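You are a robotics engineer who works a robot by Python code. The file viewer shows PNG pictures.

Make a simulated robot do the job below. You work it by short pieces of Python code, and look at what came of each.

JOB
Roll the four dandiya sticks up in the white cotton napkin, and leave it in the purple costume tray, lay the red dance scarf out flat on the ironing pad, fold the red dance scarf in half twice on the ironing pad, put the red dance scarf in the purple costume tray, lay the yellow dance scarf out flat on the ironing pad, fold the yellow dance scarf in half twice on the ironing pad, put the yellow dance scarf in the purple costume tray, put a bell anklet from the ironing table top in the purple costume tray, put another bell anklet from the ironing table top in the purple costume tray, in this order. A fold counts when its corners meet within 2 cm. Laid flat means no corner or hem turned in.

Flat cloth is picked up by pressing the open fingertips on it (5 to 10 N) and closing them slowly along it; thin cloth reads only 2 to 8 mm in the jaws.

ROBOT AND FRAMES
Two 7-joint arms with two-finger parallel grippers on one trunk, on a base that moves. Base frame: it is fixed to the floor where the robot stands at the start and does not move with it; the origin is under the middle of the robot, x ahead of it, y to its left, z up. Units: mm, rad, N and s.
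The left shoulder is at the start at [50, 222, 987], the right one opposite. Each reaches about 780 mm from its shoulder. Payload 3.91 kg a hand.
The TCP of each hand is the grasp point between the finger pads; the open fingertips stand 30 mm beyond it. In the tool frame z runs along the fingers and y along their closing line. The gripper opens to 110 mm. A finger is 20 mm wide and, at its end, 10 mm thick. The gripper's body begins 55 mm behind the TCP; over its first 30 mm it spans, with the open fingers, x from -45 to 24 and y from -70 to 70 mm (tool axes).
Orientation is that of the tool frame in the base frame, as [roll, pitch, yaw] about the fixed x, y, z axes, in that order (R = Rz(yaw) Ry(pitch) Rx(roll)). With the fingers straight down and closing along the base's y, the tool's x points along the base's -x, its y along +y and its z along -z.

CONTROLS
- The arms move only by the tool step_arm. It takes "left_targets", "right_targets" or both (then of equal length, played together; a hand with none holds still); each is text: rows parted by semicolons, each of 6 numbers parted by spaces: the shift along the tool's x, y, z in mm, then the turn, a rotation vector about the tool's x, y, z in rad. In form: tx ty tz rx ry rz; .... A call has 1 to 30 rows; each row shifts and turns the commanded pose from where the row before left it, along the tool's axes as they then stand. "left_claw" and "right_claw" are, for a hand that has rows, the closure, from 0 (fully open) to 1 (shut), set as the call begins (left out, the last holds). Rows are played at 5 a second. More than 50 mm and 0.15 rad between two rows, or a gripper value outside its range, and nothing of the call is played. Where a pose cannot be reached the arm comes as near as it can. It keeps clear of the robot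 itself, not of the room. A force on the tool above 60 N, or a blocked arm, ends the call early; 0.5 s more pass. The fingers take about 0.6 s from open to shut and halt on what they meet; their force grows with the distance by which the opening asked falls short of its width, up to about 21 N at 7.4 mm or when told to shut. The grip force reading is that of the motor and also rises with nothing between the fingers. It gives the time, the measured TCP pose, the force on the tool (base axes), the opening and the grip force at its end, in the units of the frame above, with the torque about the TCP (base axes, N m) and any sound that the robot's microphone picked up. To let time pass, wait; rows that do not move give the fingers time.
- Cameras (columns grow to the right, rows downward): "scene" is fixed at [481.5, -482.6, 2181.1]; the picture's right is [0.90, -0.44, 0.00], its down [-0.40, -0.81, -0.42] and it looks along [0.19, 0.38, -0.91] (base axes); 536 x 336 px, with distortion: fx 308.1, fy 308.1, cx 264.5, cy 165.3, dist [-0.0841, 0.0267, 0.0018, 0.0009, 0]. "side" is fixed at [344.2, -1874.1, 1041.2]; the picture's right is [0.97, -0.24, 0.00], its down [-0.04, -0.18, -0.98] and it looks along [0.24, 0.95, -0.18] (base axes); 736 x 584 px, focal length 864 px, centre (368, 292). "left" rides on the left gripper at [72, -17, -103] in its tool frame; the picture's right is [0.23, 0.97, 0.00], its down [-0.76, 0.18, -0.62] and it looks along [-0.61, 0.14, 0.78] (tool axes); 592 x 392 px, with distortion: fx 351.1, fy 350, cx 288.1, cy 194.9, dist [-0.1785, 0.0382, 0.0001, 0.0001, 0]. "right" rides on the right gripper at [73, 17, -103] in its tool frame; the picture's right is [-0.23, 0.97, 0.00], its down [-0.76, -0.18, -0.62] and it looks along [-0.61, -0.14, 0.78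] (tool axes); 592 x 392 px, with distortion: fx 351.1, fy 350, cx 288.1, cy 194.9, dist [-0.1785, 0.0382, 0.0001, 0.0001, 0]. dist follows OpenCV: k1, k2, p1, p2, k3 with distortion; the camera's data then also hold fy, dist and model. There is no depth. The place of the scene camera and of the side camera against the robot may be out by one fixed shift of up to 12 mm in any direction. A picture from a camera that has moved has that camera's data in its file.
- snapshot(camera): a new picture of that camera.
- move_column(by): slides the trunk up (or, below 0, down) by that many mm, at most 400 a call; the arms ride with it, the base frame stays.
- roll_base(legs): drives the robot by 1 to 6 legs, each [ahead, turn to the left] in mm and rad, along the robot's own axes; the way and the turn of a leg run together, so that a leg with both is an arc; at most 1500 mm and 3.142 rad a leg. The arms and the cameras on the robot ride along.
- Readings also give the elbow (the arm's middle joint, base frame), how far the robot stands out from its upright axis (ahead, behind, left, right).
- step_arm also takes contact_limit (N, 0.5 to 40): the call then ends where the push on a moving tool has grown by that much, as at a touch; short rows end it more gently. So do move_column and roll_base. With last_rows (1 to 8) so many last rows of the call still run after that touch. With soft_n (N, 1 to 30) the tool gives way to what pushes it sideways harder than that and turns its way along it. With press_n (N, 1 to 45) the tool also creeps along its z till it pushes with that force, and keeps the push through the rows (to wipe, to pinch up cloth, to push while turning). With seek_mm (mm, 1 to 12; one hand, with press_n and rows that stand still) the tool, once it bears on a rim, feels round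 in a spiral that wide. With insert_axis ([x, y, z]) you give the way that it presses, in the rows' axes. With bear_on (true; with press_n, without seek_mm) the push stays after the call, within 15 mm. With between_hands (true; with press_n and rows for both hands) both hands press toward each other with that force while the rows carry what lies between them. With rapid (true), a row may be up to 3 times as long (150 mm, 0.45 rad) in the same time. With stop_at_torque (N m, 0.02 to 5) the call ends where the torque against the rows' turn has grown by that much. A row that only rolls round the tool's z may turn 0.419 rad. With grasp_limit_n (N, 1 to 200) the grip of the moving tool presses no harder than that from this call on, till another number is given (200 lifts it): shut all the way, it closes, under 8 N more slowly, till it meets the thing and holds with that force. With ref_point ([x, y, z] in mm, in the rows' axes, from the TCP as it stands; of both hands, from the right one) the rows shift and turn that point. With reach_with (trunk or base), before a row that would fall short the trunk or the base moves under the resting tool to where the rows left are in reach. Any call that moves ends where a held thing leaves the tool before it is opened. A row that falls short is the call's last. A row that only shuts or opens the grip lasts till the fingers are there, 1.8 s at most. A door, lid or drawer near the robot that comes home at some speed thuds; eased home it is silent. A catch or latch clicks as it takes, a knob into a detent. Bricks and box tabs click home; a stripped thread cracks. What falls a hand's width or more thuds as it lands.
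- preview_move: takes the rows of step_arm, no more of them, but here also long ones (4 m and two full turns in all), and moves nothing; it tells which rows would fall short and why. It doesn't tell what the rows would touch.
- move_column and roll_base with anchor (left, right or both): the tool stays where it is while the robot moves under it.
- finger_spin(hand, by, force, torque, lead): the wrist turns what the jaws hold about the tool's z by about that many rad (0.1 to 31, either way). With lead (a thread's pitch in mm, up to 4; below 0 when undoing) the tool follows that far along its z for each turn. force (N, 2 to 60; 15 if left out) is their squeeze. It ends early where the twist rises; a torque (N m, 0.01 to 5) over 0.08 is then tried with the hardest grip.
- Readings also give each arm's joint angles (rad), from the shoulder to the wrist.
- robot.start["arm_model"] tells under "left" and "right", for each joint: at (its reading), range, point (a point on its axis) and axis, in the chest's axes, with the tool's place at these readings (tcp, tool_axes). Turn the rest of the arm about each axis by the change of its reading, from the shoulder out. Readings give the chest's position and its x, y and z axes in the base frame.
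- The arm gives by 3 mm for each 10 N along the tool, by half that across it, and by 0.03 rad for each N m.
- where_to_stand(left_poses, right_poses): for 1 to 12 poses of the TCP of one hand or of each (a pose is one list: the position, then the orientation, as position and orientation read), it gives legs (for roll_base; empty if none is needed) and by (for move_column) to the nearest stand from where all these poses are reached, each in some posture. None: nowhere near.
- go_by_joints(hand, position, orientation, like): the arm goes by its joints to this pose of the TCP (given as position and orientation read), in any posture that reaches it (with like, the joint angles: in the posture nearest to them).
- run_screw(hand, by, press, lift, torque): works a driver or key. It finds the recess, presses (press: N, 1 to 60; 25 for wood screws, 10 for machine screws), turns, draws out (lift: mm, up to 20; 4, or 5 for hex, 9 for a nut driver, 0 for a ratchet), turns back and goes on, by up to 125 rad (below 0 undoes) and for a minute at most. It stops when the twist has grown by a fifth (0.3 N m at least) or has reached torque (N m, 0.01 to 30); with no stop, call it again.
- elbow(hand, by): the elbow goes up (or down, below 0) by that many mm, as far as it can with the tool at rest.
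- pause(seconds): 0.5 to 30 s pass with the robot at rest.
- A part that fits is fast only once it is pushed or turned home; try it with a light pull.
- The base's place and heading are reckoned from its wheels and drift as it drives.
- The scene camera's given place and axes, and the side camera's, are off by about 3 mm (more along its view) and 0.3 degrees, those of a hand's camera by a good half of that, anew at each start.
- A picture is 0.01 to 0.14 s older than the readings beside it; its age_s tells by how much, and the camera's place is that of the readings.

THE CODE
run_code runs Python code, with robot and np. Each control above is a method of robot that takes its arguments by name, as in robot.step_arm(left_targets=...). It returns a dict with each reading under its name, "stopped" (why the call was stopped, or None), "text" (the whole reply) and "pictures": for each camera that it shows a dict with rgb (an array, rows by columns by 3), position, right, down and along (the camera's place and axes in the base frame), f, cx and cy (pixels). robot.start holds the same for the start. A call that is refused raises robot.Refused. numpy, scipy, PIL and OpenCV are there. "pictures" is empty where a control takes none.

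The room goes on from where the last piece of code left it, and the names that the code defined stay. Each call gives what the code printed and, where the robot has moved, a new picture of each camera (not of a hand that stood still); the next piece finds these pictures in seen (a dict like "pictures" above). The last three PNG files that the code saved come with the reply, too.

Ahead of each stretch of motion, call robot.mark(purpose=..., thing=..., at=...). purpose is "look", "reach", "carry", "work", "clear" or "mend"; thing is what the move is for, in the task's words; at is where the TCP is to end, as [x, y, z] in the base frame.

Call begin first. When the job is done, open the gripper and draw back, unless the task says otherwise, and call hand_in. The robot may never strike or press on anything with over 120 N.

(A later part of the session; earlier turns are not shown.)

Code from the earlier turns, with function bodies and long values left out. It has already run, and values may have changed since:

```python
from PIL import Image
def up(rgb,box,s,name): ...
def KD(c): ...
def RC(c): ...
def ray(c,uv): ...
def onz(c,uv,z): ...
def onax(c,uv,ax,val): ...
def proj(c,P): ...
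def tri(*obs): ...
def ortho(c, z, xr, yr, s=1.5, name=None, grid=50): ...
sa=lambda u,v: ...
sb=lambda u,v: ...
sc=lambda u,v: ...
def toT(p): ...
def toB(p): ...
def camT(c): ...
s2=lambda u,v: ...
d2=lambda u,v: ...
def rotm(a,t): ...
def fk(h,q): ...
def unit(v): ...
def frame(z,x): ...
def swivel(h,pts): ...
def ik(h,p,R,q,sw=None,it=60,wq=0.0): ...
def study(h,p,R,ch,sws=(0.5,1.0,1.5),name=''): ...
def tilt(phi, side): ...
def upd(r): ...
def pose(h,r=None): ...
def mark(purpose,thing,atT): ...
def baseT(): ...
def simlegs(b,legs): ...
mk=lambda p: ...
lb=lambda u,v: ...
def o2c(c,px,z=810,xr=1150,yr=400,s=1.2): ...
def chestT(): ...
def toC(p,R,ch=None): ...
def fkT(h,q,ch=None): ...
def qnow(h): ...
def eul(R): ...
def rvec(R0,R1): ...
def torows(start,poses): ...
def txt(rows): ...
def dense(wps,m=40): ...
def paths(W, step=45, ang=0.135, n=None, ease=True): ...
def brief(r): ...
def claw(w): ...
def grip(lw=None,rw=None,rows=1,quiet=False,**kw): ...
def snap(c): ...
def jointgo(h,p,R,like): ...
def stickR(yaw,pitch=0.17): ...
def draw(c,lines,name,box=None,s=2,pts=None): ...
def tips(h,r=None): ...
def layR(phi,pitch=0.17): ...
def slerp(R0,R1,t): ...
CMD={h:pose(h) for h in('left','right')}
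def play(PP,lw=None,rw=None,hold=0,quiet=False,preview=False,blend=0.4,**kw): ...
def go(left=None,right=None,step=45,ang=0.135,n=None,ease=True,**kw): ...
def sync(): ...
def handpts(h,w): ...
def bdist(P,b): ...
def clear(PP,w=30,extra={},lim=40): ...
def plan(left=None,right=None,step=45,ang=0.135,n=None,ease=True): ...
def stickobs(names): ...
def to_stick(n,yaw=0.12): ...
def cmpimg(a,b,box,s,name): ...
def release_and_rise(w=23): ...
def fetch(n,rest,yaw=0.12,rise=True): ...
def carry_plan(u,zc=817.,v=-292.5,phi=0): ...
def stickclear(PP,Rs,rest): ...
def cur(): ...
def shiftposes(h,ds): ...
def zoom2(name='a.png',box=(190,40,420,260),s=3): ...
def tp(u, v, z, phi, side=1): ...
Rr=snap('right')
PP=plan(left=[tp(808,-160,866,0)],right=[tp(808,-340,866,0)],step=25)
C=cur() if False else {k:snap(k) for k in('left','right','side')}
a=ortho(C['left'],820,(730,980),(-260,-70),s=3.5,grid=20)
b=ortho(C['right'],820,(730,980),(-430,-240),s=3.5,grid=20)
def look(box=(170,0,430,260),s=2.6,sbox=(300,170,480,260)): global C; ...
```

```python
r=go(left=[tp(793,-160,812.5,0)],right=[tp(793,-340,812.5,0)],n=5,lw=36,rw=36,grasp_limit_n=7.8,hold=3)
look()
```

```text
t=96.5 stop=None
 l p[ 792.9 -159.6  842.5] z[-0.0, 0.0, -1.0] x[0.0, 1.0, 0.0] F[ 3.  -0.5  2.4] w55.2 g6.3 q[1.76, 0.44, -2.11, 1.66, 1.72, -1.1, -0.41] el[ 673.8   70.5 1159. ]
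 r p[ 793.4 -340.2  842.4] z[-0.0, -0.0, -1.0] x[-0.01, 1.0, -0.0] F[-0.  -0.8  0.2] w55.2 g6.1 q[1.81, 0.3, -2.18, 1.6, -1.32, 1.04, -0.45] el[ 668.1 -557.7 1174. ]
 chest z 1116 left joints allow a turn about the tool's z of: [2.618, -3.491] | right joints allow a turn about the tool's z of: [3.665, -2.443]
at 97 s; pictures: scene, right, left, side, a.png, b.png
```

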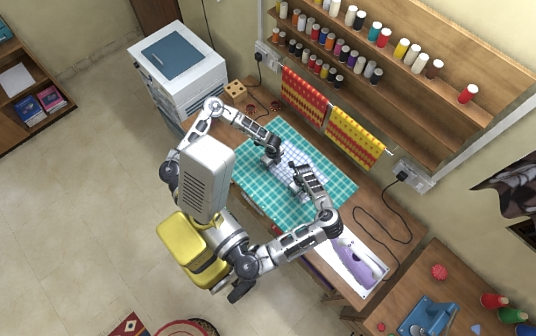

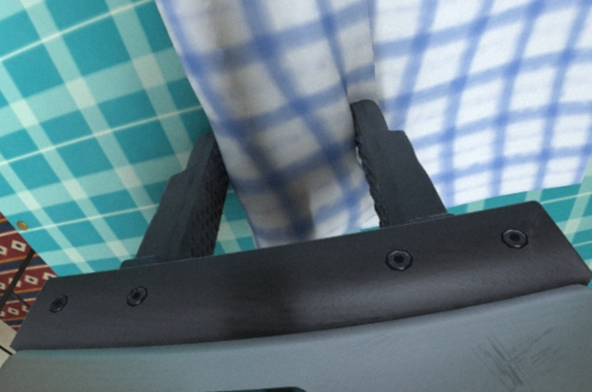

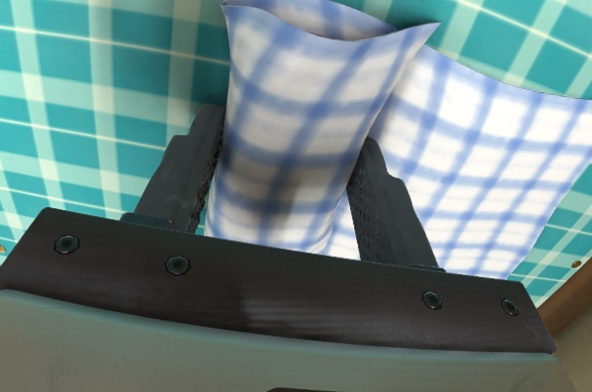

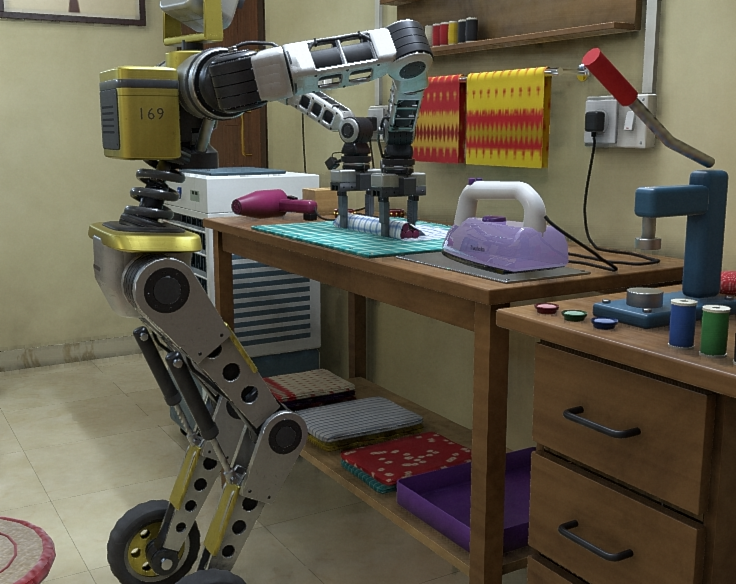

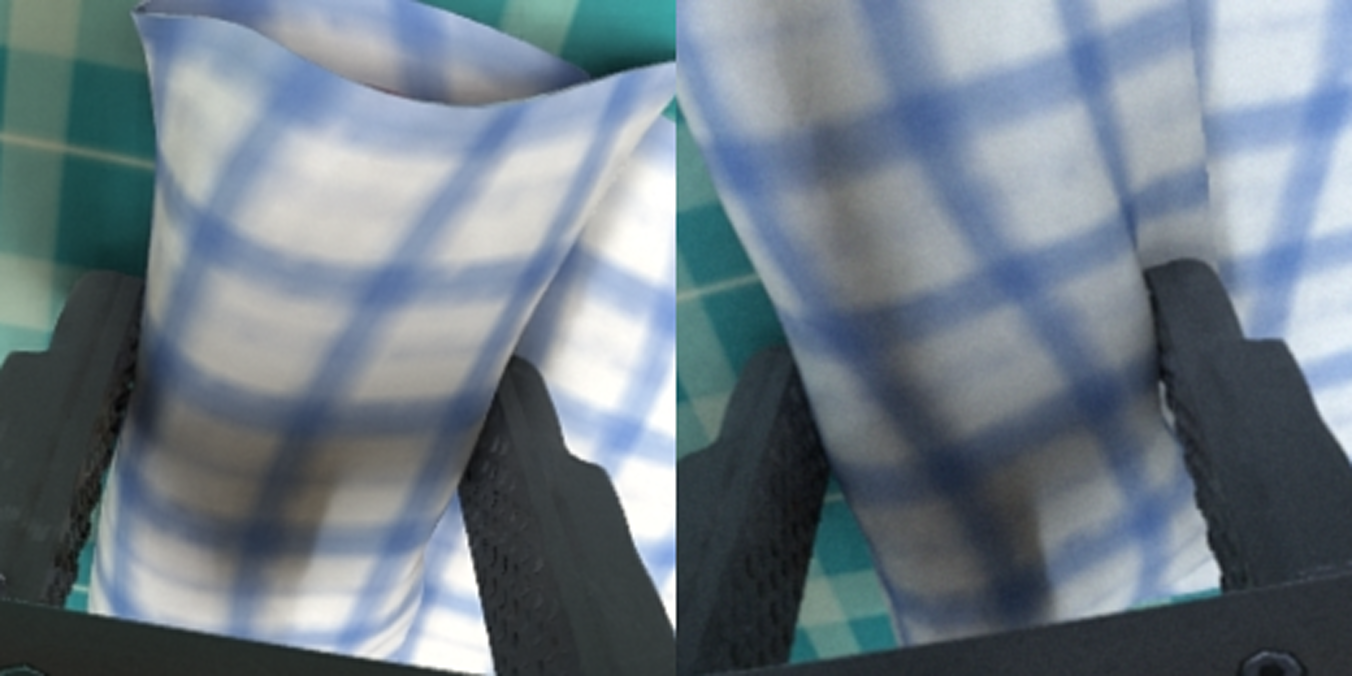

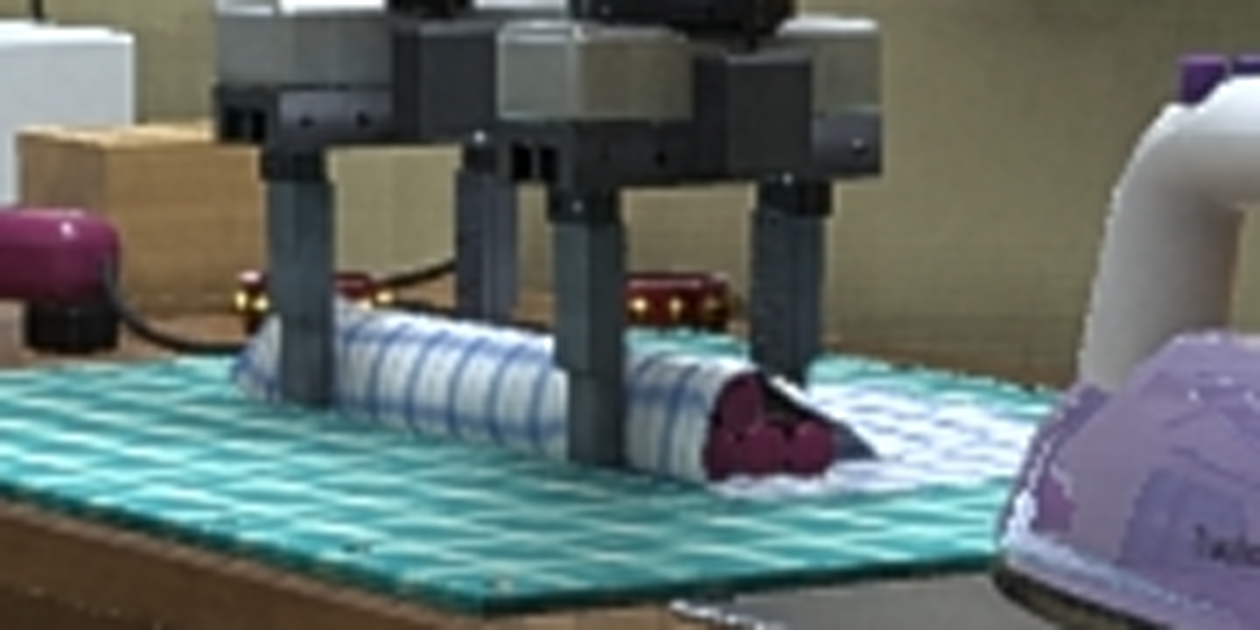

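```python
def piv(u,v,z,phi,oy,oz):  # pose such that the point (oy along +u closing line, oz along fingers from the tips) is at u,v,z
    R=tilt(phi,1);yv=np.array([np.cos(phi),0,-np.sin(phi)])
    return (np.array([u,v,z],float)-yv*oy-R[:,2]*(30+oz),R)
def stroke1(v,pe=1.05):
    W=[]
    for t in np.linspace(0,1,7)[1:]:
        ph=pe*t;W.append(piv(811-106*t,v,811+20*np.sin(ph)+6.5*np.cos(ph)+4,ph,18,-6.5))
    return W
PP=plan(left=stroke1(-160),right=stroke1(-340),step=15,ang=0.1);clear(PP,55);r=play(PP,preview=True)
for h in('left','right'):
    for sw in(1.6,2.0,2.4,2.8):
        q,e,pts=ik(h,*toC(*PP[h][-1]),qnow(h),sw);print(h,sw,np.round(q,2).tolist(),round(e,1))
```

```text
left 12 rows, near: {'table': (7, 0)}
right 12 rows, near: {'table': (7, 0)}
hands apart 39.0
12 rows: every row is in reach
left 1.6 [1.31, 0.3, -1.67, 1.07, 2.21, -2.01, -0.68] 5.2
left 2.0 [1.5, 0.24, -2.07, 1.07, 2.5, -1.87, -0.83] 0.0
left 2.4 [1.66, 0.11, -2.45, 1.07, 2.8, -1.78, -1.02] 0.0
left 2.8 [1.77, -0.06, -2.57, 1.07, 2.86, -1.72, -1.22] 106.1
right 1.6 [1.31, 0.19, -1.69, 0.96, -0.93, 2.01, -0.7] 17.8
right 2.0 [1.49, 0.13, -2.07, 0.96, -0.64, 1.91, -0.85] 0.0
right 2.4 [1.63, 0.02, -2.44, 0.96, -0.33, 1.82, -1.02] 0.0
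right 2.8 [1.75, -0.13, -2.57, 1.0, -0.02, 1.79, -1.21] 137.5
at 99 s; pictures: scene, side
```

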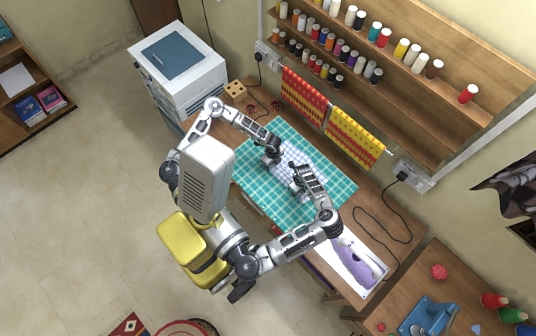

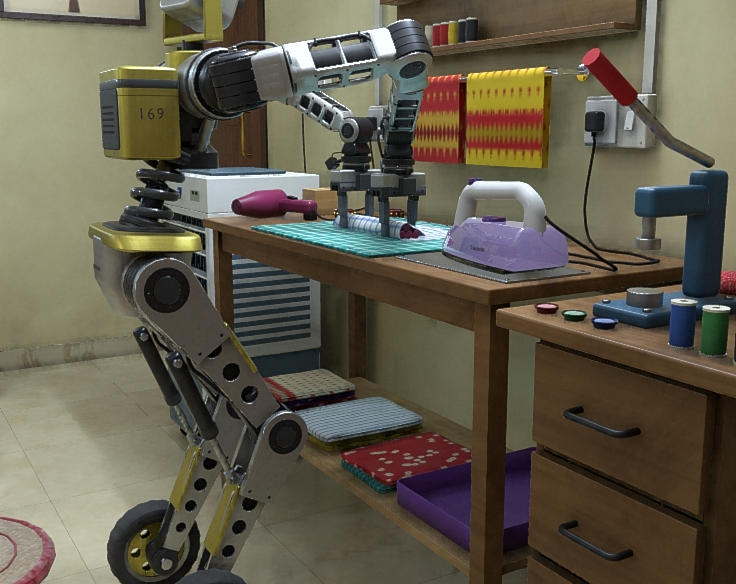

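```python
mark('work','napkin with the sticks',PP['left'][-1][0])
r=play(PP)
look(sbox=(270,160,450,260))
```

```text
t=101.9 stop=stopped in row 8 (left hand): the held thing left the tool; the commanded pose is now the measured one
 l p[ 742.5 -160.8  861.8] z[-0.63, -0.0, -0.78] x[-0.0, 1.0, 0.0] F[ 2.6 -0.7 -0.1] w36.0 g0.0 q[1.6, 0.34, -1.99, 1.28, 2.25, -1.63, -0.73] el[ 686.1   41.8 1115. ]
 r p[ 743.  -339.2  864.1] z[-0.63, -0.0, -0.78] x[0.0, 1.0, -0.0] F[-0.4  1.  -0.3] w37.2 g0.0 q[1.62, 0.22, -2.04, 1.2, -0.83, 1.63, -0.77] el[ 679.3 -533.9 1122. ]
 chest z 1116 left joints allow a turn about the tool's z of: [2.443, -4.014] | right joints allow a turn about the tool's z of: [4.014, -2.269] | stopped in row 8 (left hand): the held thing left the tool; the commanded pose is now the measured one
at 102 s; pictures: scene, right, left, side, a.png, b.png
```

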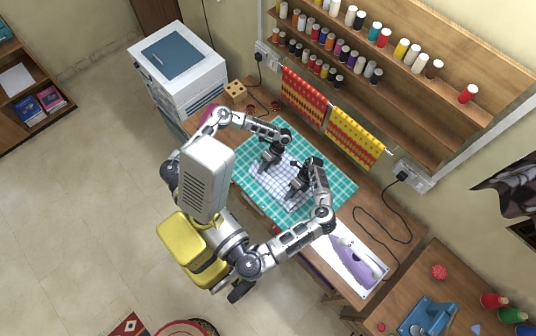

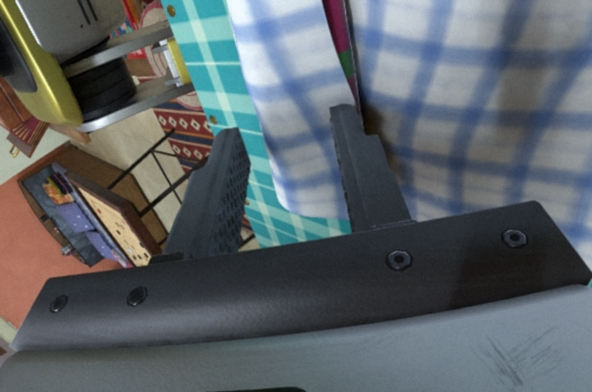

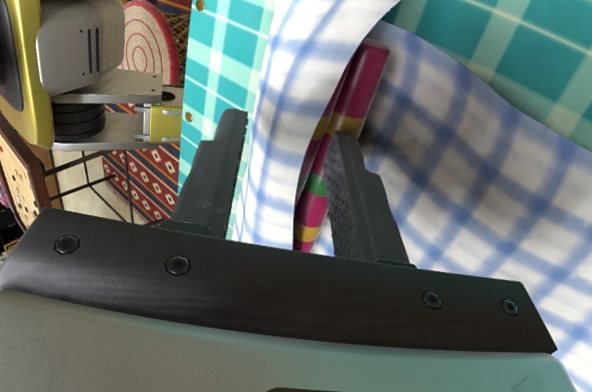

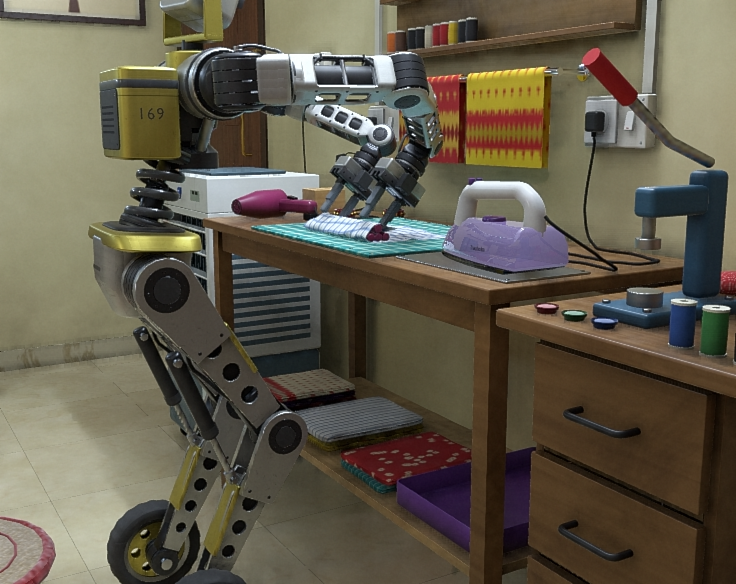

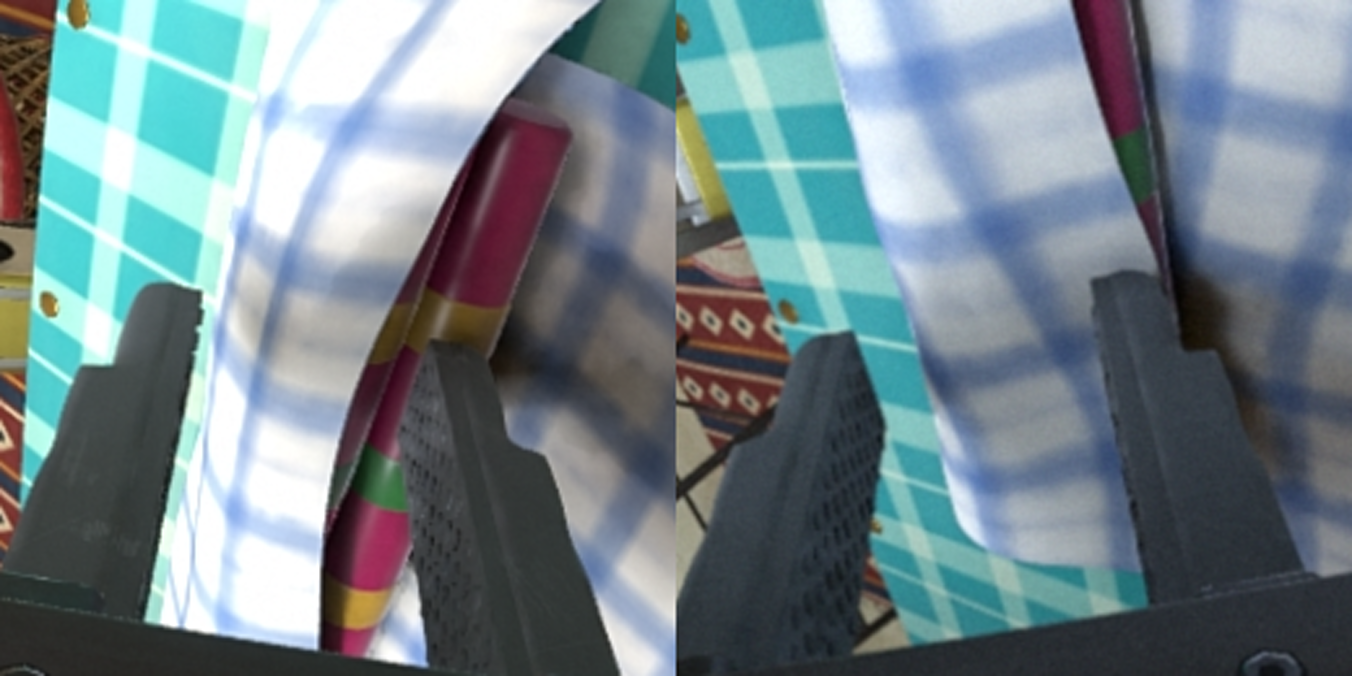

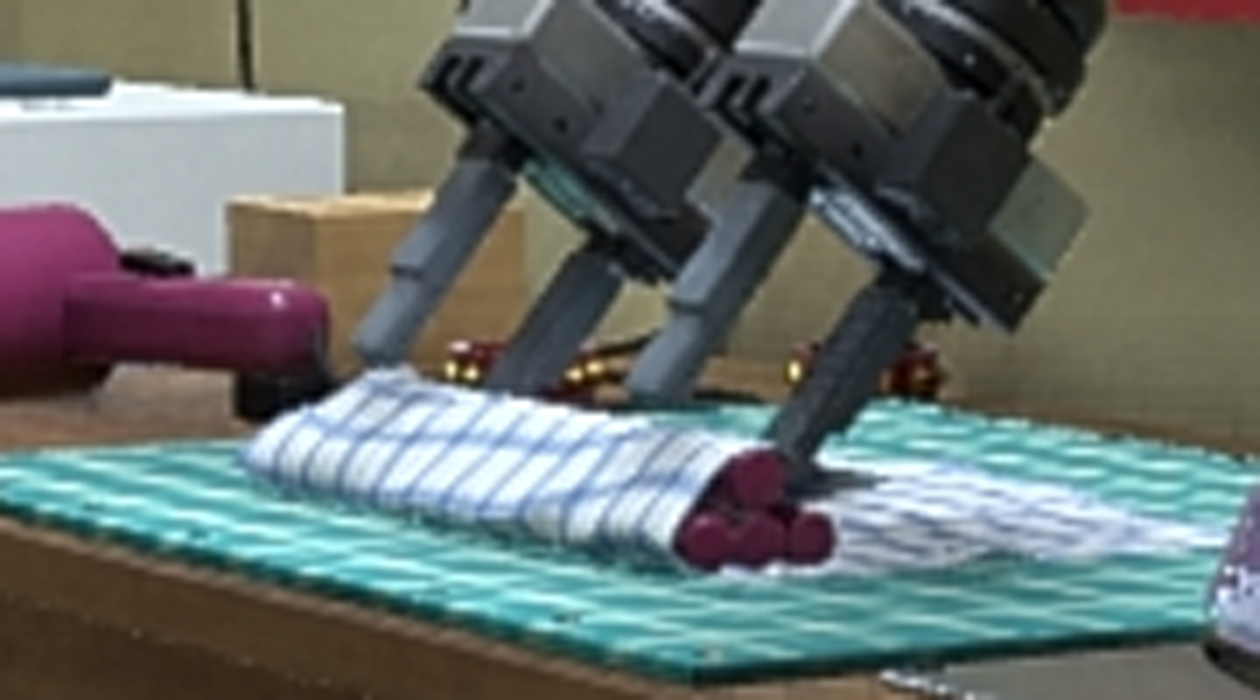

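```python
sd=lambda u,v,box=(270,160),s=7:(box[0]+(u+.5)/s-.5,box[1]+(v+.5)/s-.5)
for n,p in [('A',(703,542)),('B',(756,540)),('C',(808,538)),('D',(757,478))]: print(n,onax(C['side'],sd(*p),1,-386))
print('earlier', [onax(C['side'],sd(*p,box=(300,170)),1,-386) for p in[(744,455),(795,452),(842,449),(768,407)]])
C['scene']=snap('scene')
a=ortho(C['left'],822,(640,920),(-260,-70),s=3.2,grid=20);b=ortho(C['right'],822,(640,920),(-430,-240),s=3.2,grid=20)
Image.fromarray(np.hstack([a,b])).save('a.png')
ortho(C['scene'],820,(600,970),(-480,-20),s=2.2,name='b.png');
```

```text
A [ 693.2 -386.   825.5]
B [ 711.3 -386.   824.9]
C [ 729.2 -386.   824.4]
D [ 711.6 -386.   843.2]
earlier [array([ 780.4, -386. ,  825.1]), array([ 798.7, -386. ,  824.9]), array([ 815.6, -386. ,  824.8]), array([ 788.8, -386. ,  839. ])]
at 102 s; pictures: a.png, b.png
```

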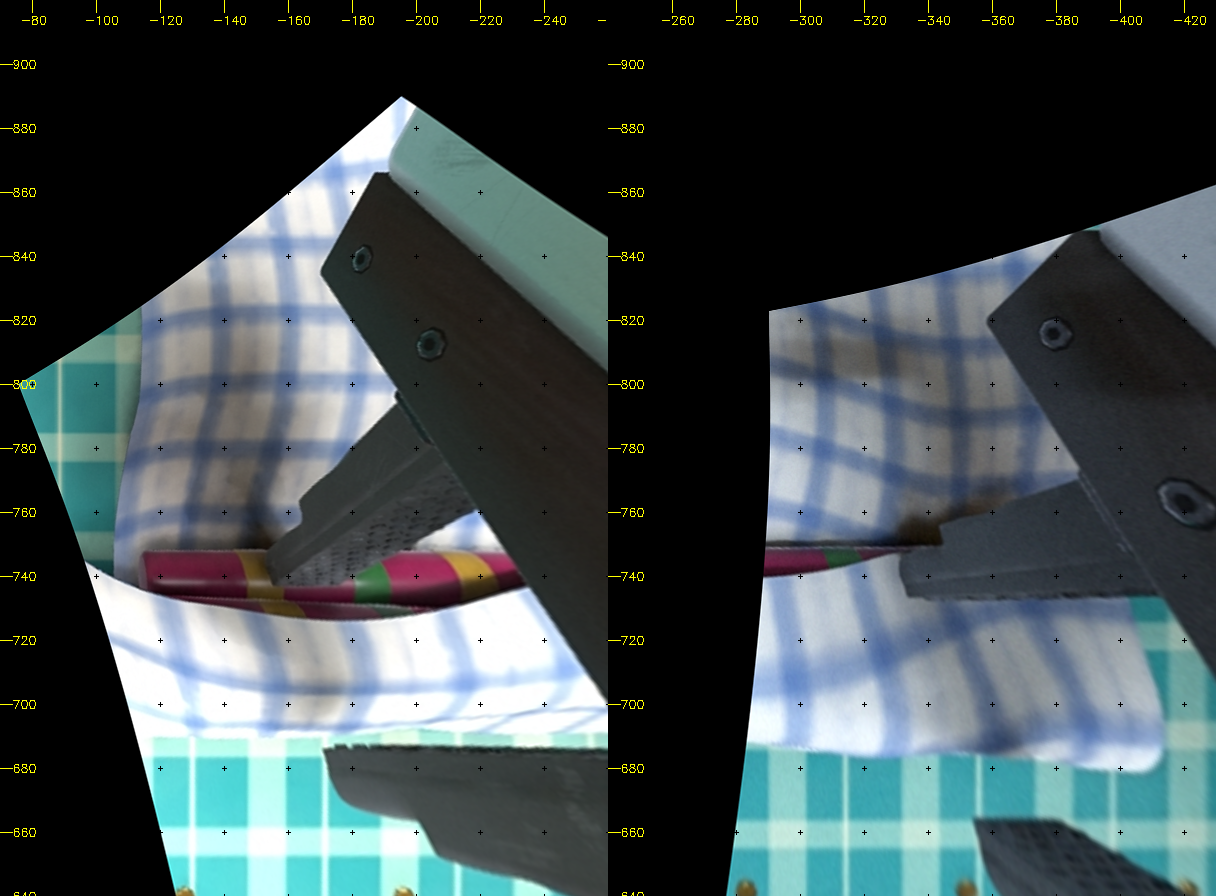

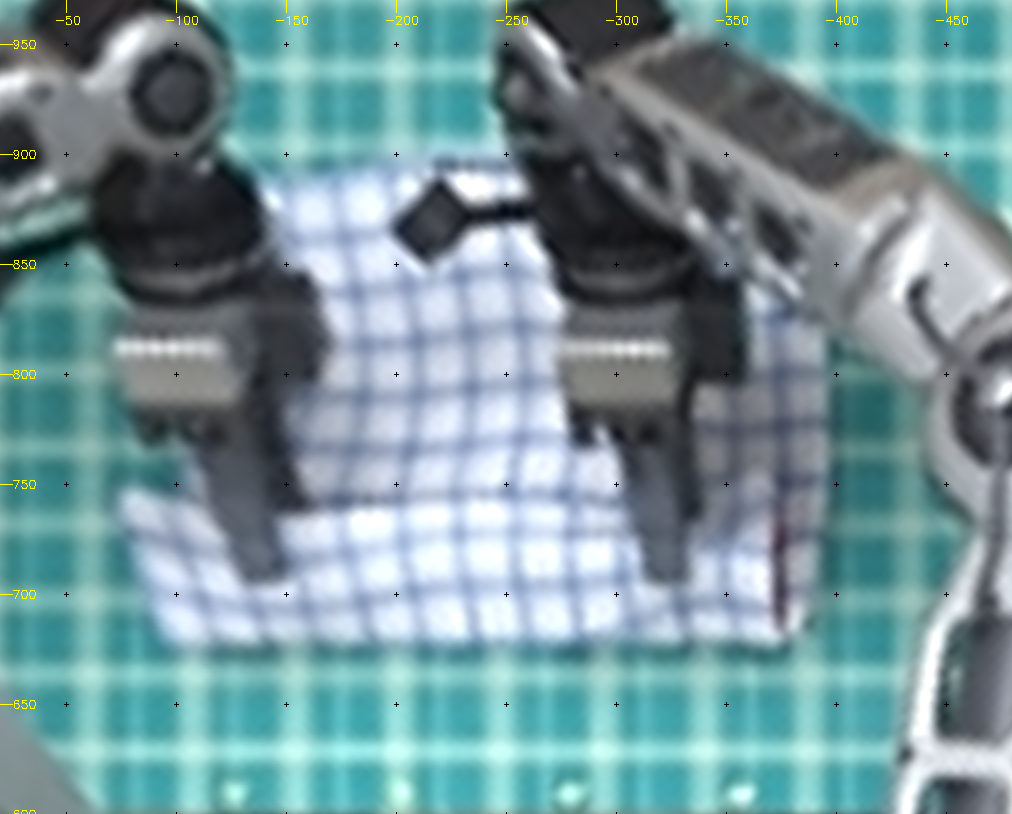

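```python
mark('mend','white cotton napkin',tp(868,-142,860,0.03)[0])
def back(h,d): p,R=CMD[h];return (p-R[:,2]*d,R)
PP=plan(left=[back('left',25),tp(810,-150,868,0.3),tp(868,-142,860,0.03)],right=[back('right',25),tp(810,-350,868,0.3),tp(868,-358,860,0.03)],step=30);clear(PP,50)
play(PP,lw=50,rw=50,grasp_limit_n=200,blend=0.8)
C={k:snap(k) for k in('left','right','side','scene')}
a=ortho(C['left'],809,(660,940),(-260,-70),s=3.2,grid=20);b=ortho(C['right'],809,(660,940),(-430,-240),s=3.2,grid=20)
Image.fromarray(np.hstack([a,b])).save('a.png');up(C['side']['rgb'],(270,160,450,260),7,'b.png')
```

```text
left 7 rows, near: {'table': (26, 0)}
right 7 rows, near: {'table': (28, 0)}
hands apart 37.0
t=104.0 stop=None
 l p[ 869.3 -142.3  889.8] z[-0.03, 0.0, -1.0] x[-0.0, 1.0, 0.0] F[0.3 0.6 0.9] w50.0 g0.1 q[1.76, 0.38, -2.01, 1.29, 1.87, -1.29, -0.72] el[ 679.1   53.3 1161. ]
 r p[ 869.3 -358.1  889.4] z[-0.03, 0.0, -1.0] x[-0.0, 1.0, 0.0] F[-1.9  0.3 -0.7] w50.2 g0.0 q[1.78, 0.26, -2.08, 1.21, -1.18, 1.25, -0.77] el[ 673.  -544.6 1168. ]
 chest z 1117 left joints allow a turn about the tool's z of: [2.269, -3.84] | right joints allow a turn about the tool's z of: [3.84, -2.269]
at 104 s; pictures: scene, right, left, side, a.png, b.png
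```

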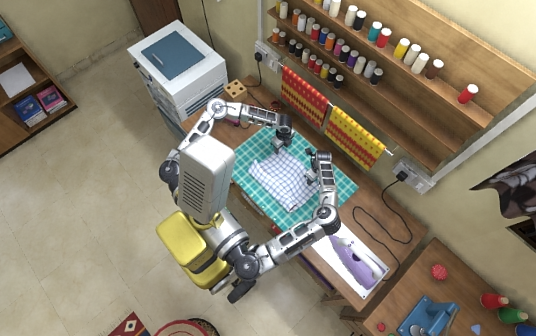

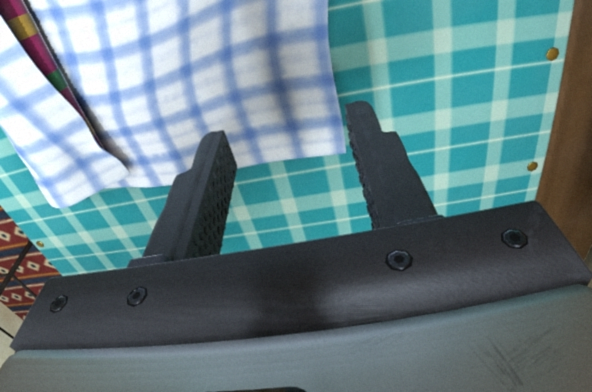

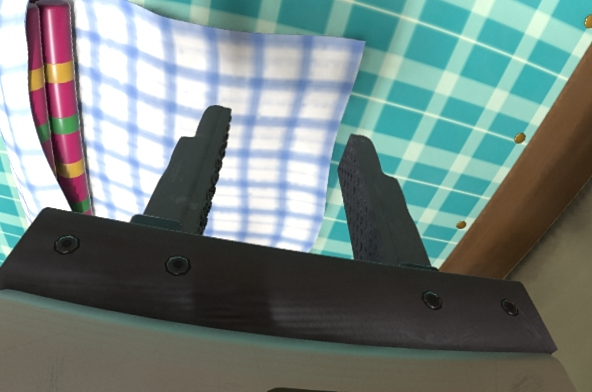

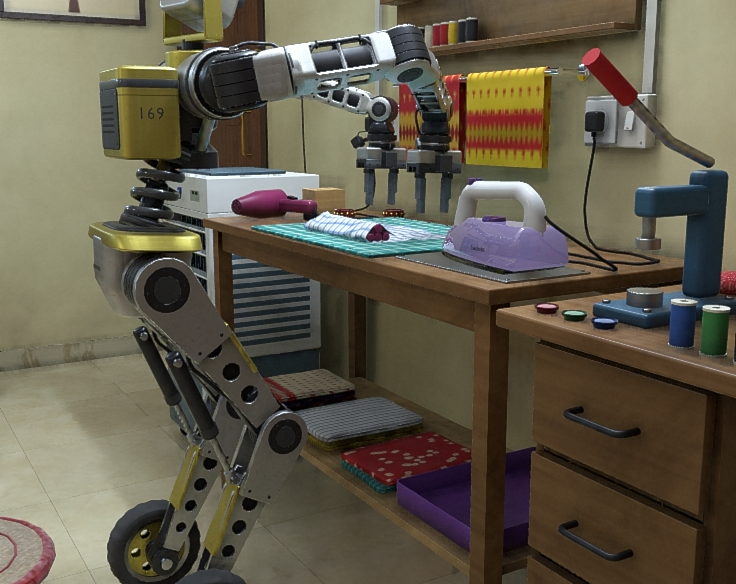

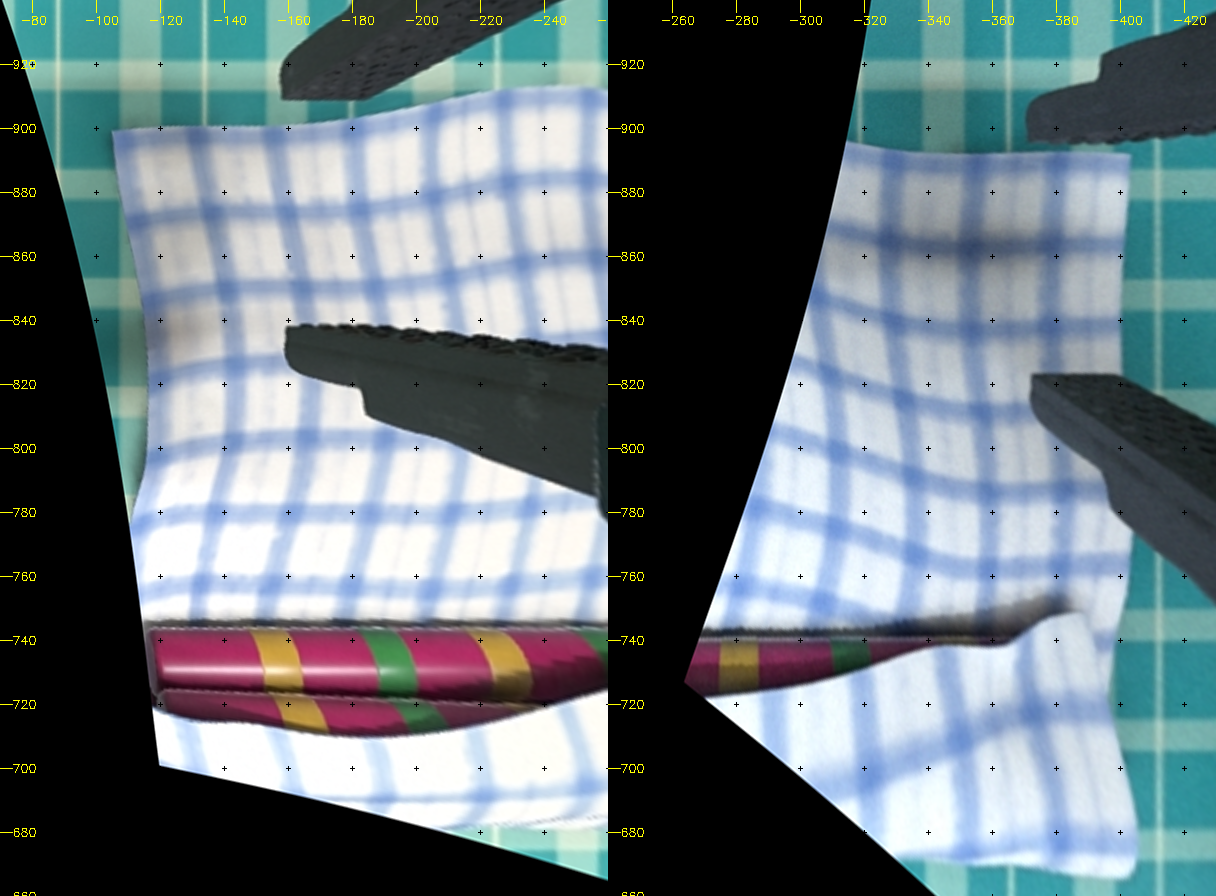

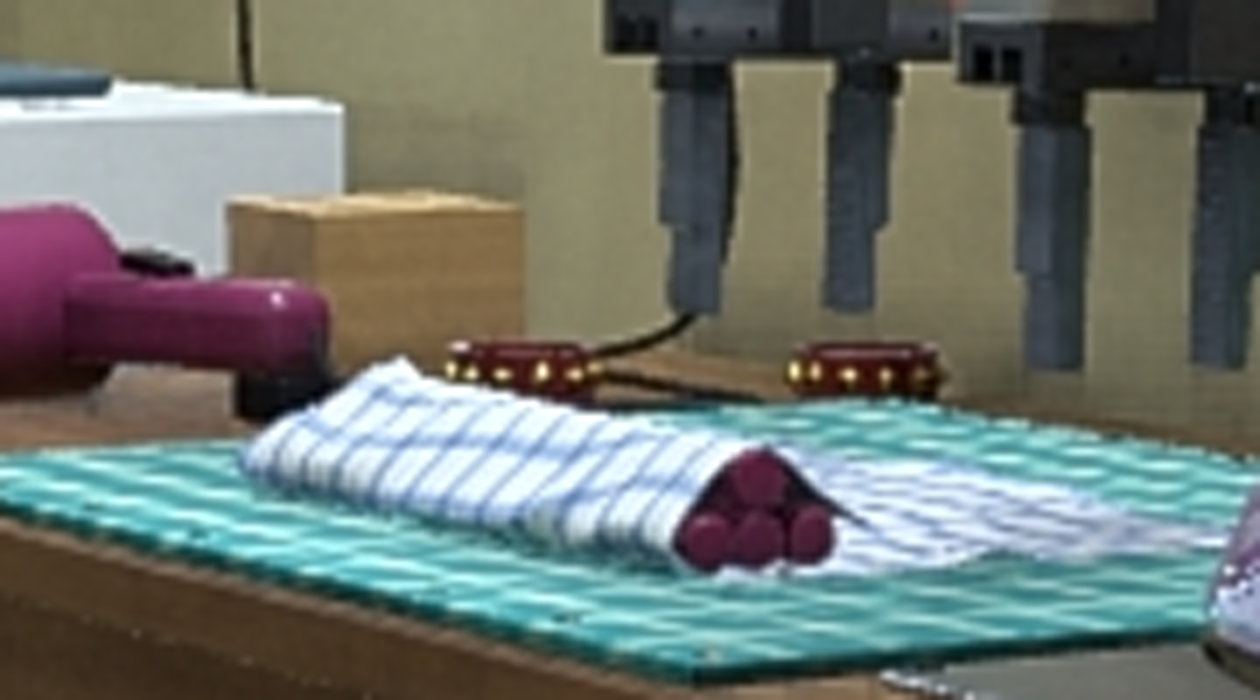

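```python
ZR=lambda n:txt([np.zeros(6)]*n)
def press(hands,n=6,rows=3,**kw):
    r=upd(robot.step_arm(**{h+'_targets':ZR(rows) for h in hands},press_n=n,**kw))
    for h in hands:CMD[h]=pose(h)
    return r
def pinch(shifts,n=6,rows=9):
    hands=list(shifts)
    r=press(hands,n)
    print('tips z',[np.array(tips(h))[:,2].round(1).tolist() for h in hands])
    PP={h:shiftposes(h,[np.array(d)*(i+1)/rows for i in range(rows)]) for h,d in shifts.items()}
    kw={('lw' if h=='left' else 'rw'):0 for h in hands}
    r=play(PP,press_n=n,grasp_limit_n=7.5,quiet=True,**kw);print('slow',[r[h+'_width'] for h in hands])
    r=press(hands,n-1,rows=3,grasp_limit_n=200,**{h+'_claw':1 for h in hands});brief(r)
    return r
mark('reach','white cotton napkin',tp(878.5,-142,810,0.03)[0])
go(left=[tp(878.5,-142,850,0.03),tp(878.5,-142,811,0.03)],right=[tp(870,-358,850,0.03),tp(870,-358,811,0.03)],step=20,quiet=True)
mark('work','white cotton napkin',tp(860,-142,810,0.03)[0])
pinch({'left':(-19,0,0),'right':(-19,0,0)})
look(sbox=(300,160,480,260))
```

```text
tips z [[809.2, 807.8, 809.2, 807.8], [810.0, 808.6, 810.0, 808.7]]
slow [16.0, 16.2]
t=109.4 stop=None
 l p[ 859.6 -142.1  838.7] z[-0.03, -0.01, -1.0] x[-0.0, 1.0, -0.0] F[-0.8  0.8  5.3] w9.2 g19.8 q[1.65, 0.39, -2.02, 1.31, 1.8, -1.21, -0.69] el[ 681.9   55.6 1131. ]
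 r p[ 852.6 -358.1  839.3] z[-0.02, -0.0, -1.0] x[-0.0, 1.0, -0.0] F[0.4 1.2 3.7] w2.0 g20.8 q[1.71, 0.27, -2.12, 1.28, -1.25, 1.15, -0.7] el[ 675.1 -548.3 1146. ]
 chest z 1117 left joints allow a turn about the tool's z of: [2.269, -3.84] | right joints allow a turn about the tool's z of: [3.84, -2.269]
at 109 s; pictures: scene, right, left, side, a.png, b.png
```

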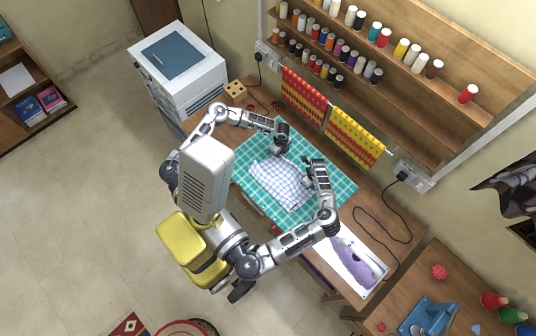

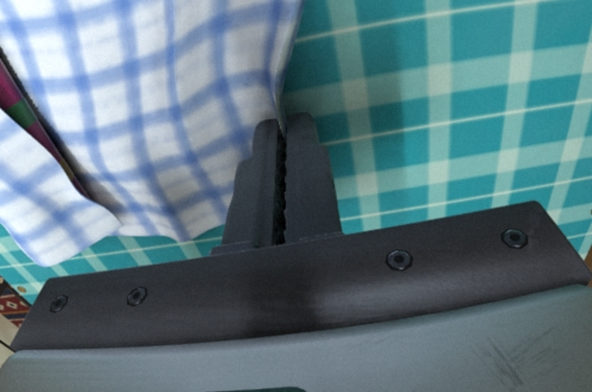

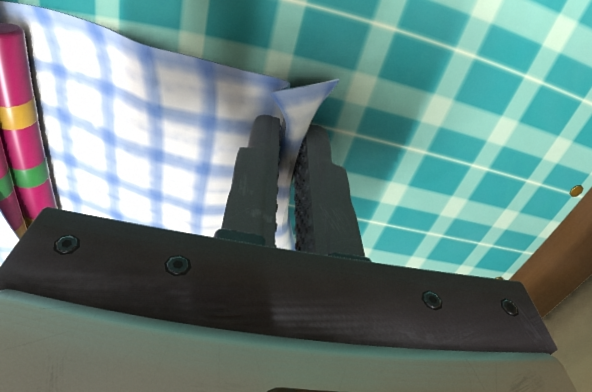

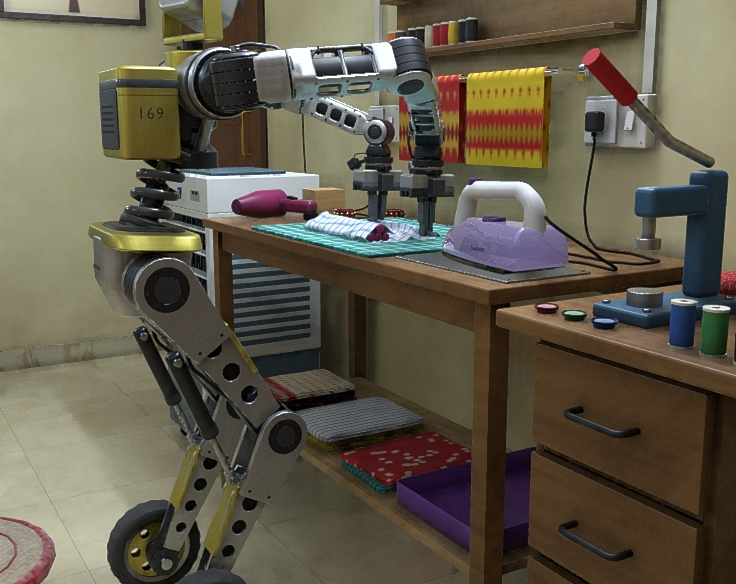

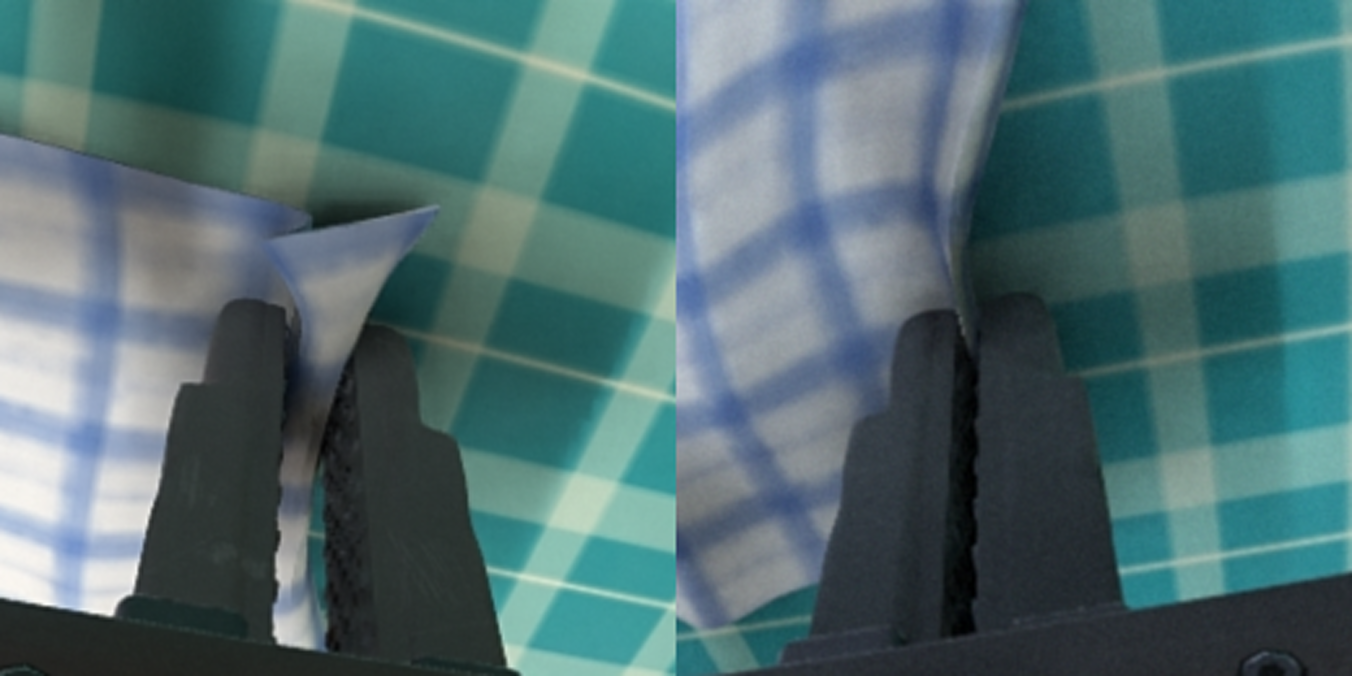

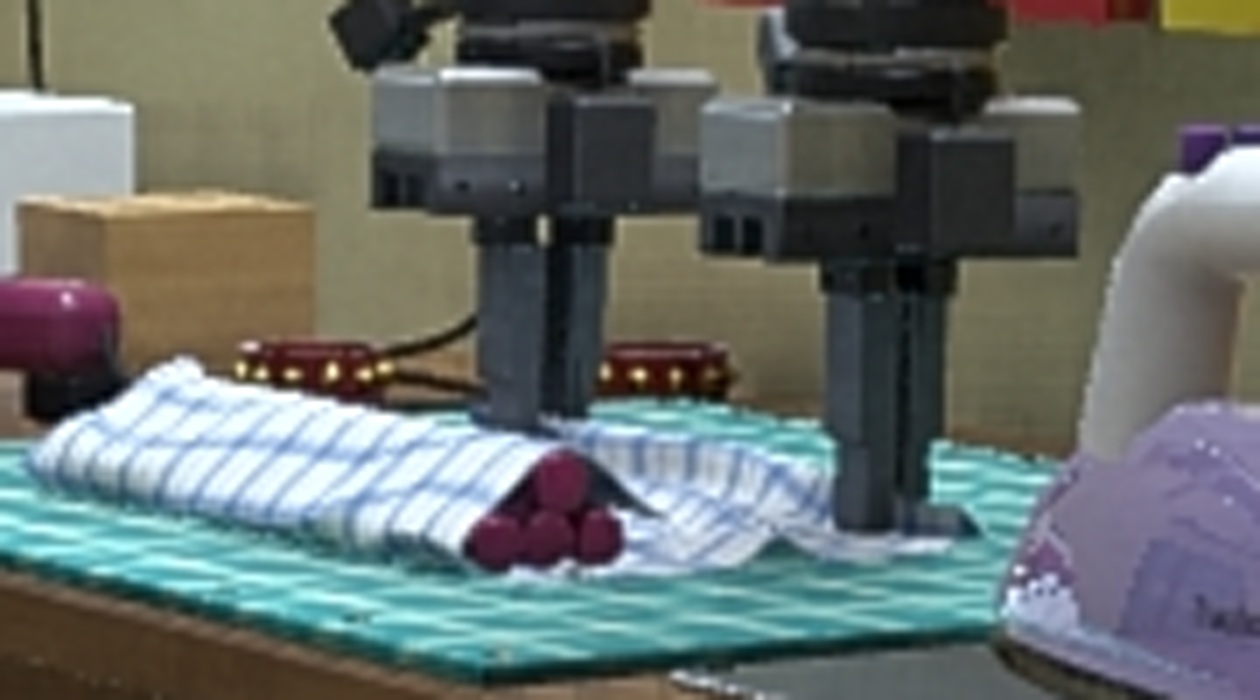

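```python
def arcW(v,du=0): return [tp(u+du,v,z,ph) for u,z,ph in [(853,826,0.02),(846,846,0),(826,884,-0.05),(789,911,-0.12),(742,920,-0.2),(706,908,-0.28),(682,880,-0.35),(670,848,-0.4)]]
mark('work','white cotton napkin',arcW(-142)[-1][0])
PP=plan(left=arcW(-142,2),right=arcW(-358),step=20);clear(PP,5);r=play(PP,preview=True)
if 'every row' in r['text']:
    play(PP);look(sbox=(250,160,430,260))
```

```text
left 16 rows, near: {'table': (14, 0)}
right 16 rows, near: {'table': (14, 0)}
hands apart 72.0
16 rows: every row is in reach
t=113.1 stop=None
 l p[ 660.6 -142.1  873.1] z[0.38, 0.0, -0.92] x[0.0, 1.0, 0.0] F[0.4 0.2 1.4] w2.2 g6.1 q[1.87, 0.56, -2.18, 2.48, 0.99, -1.26, 0.48] el[ 653.   105.9 1182. ]
 r p[ 657.4 -358.5  873.1] z[0.38, 0.0, -0.93] x[-0.0, 1.0, 0.0] F[-0.9  0.3  1.3] w2.0 g21.5 q[2.01, 0.38, -2.27, 2.43, -2.1, 1.1, 0.57] el[ 645.5 -581.3 1224. ]
 chest z 1116 left joints allow a turn about the tool's z of: [3.84, -3.142] | right joints allow a turn about the tool's z of: [3.142, -3.84]
at 114 s; pictures: scene, right, left, side, a.png, b.png
```

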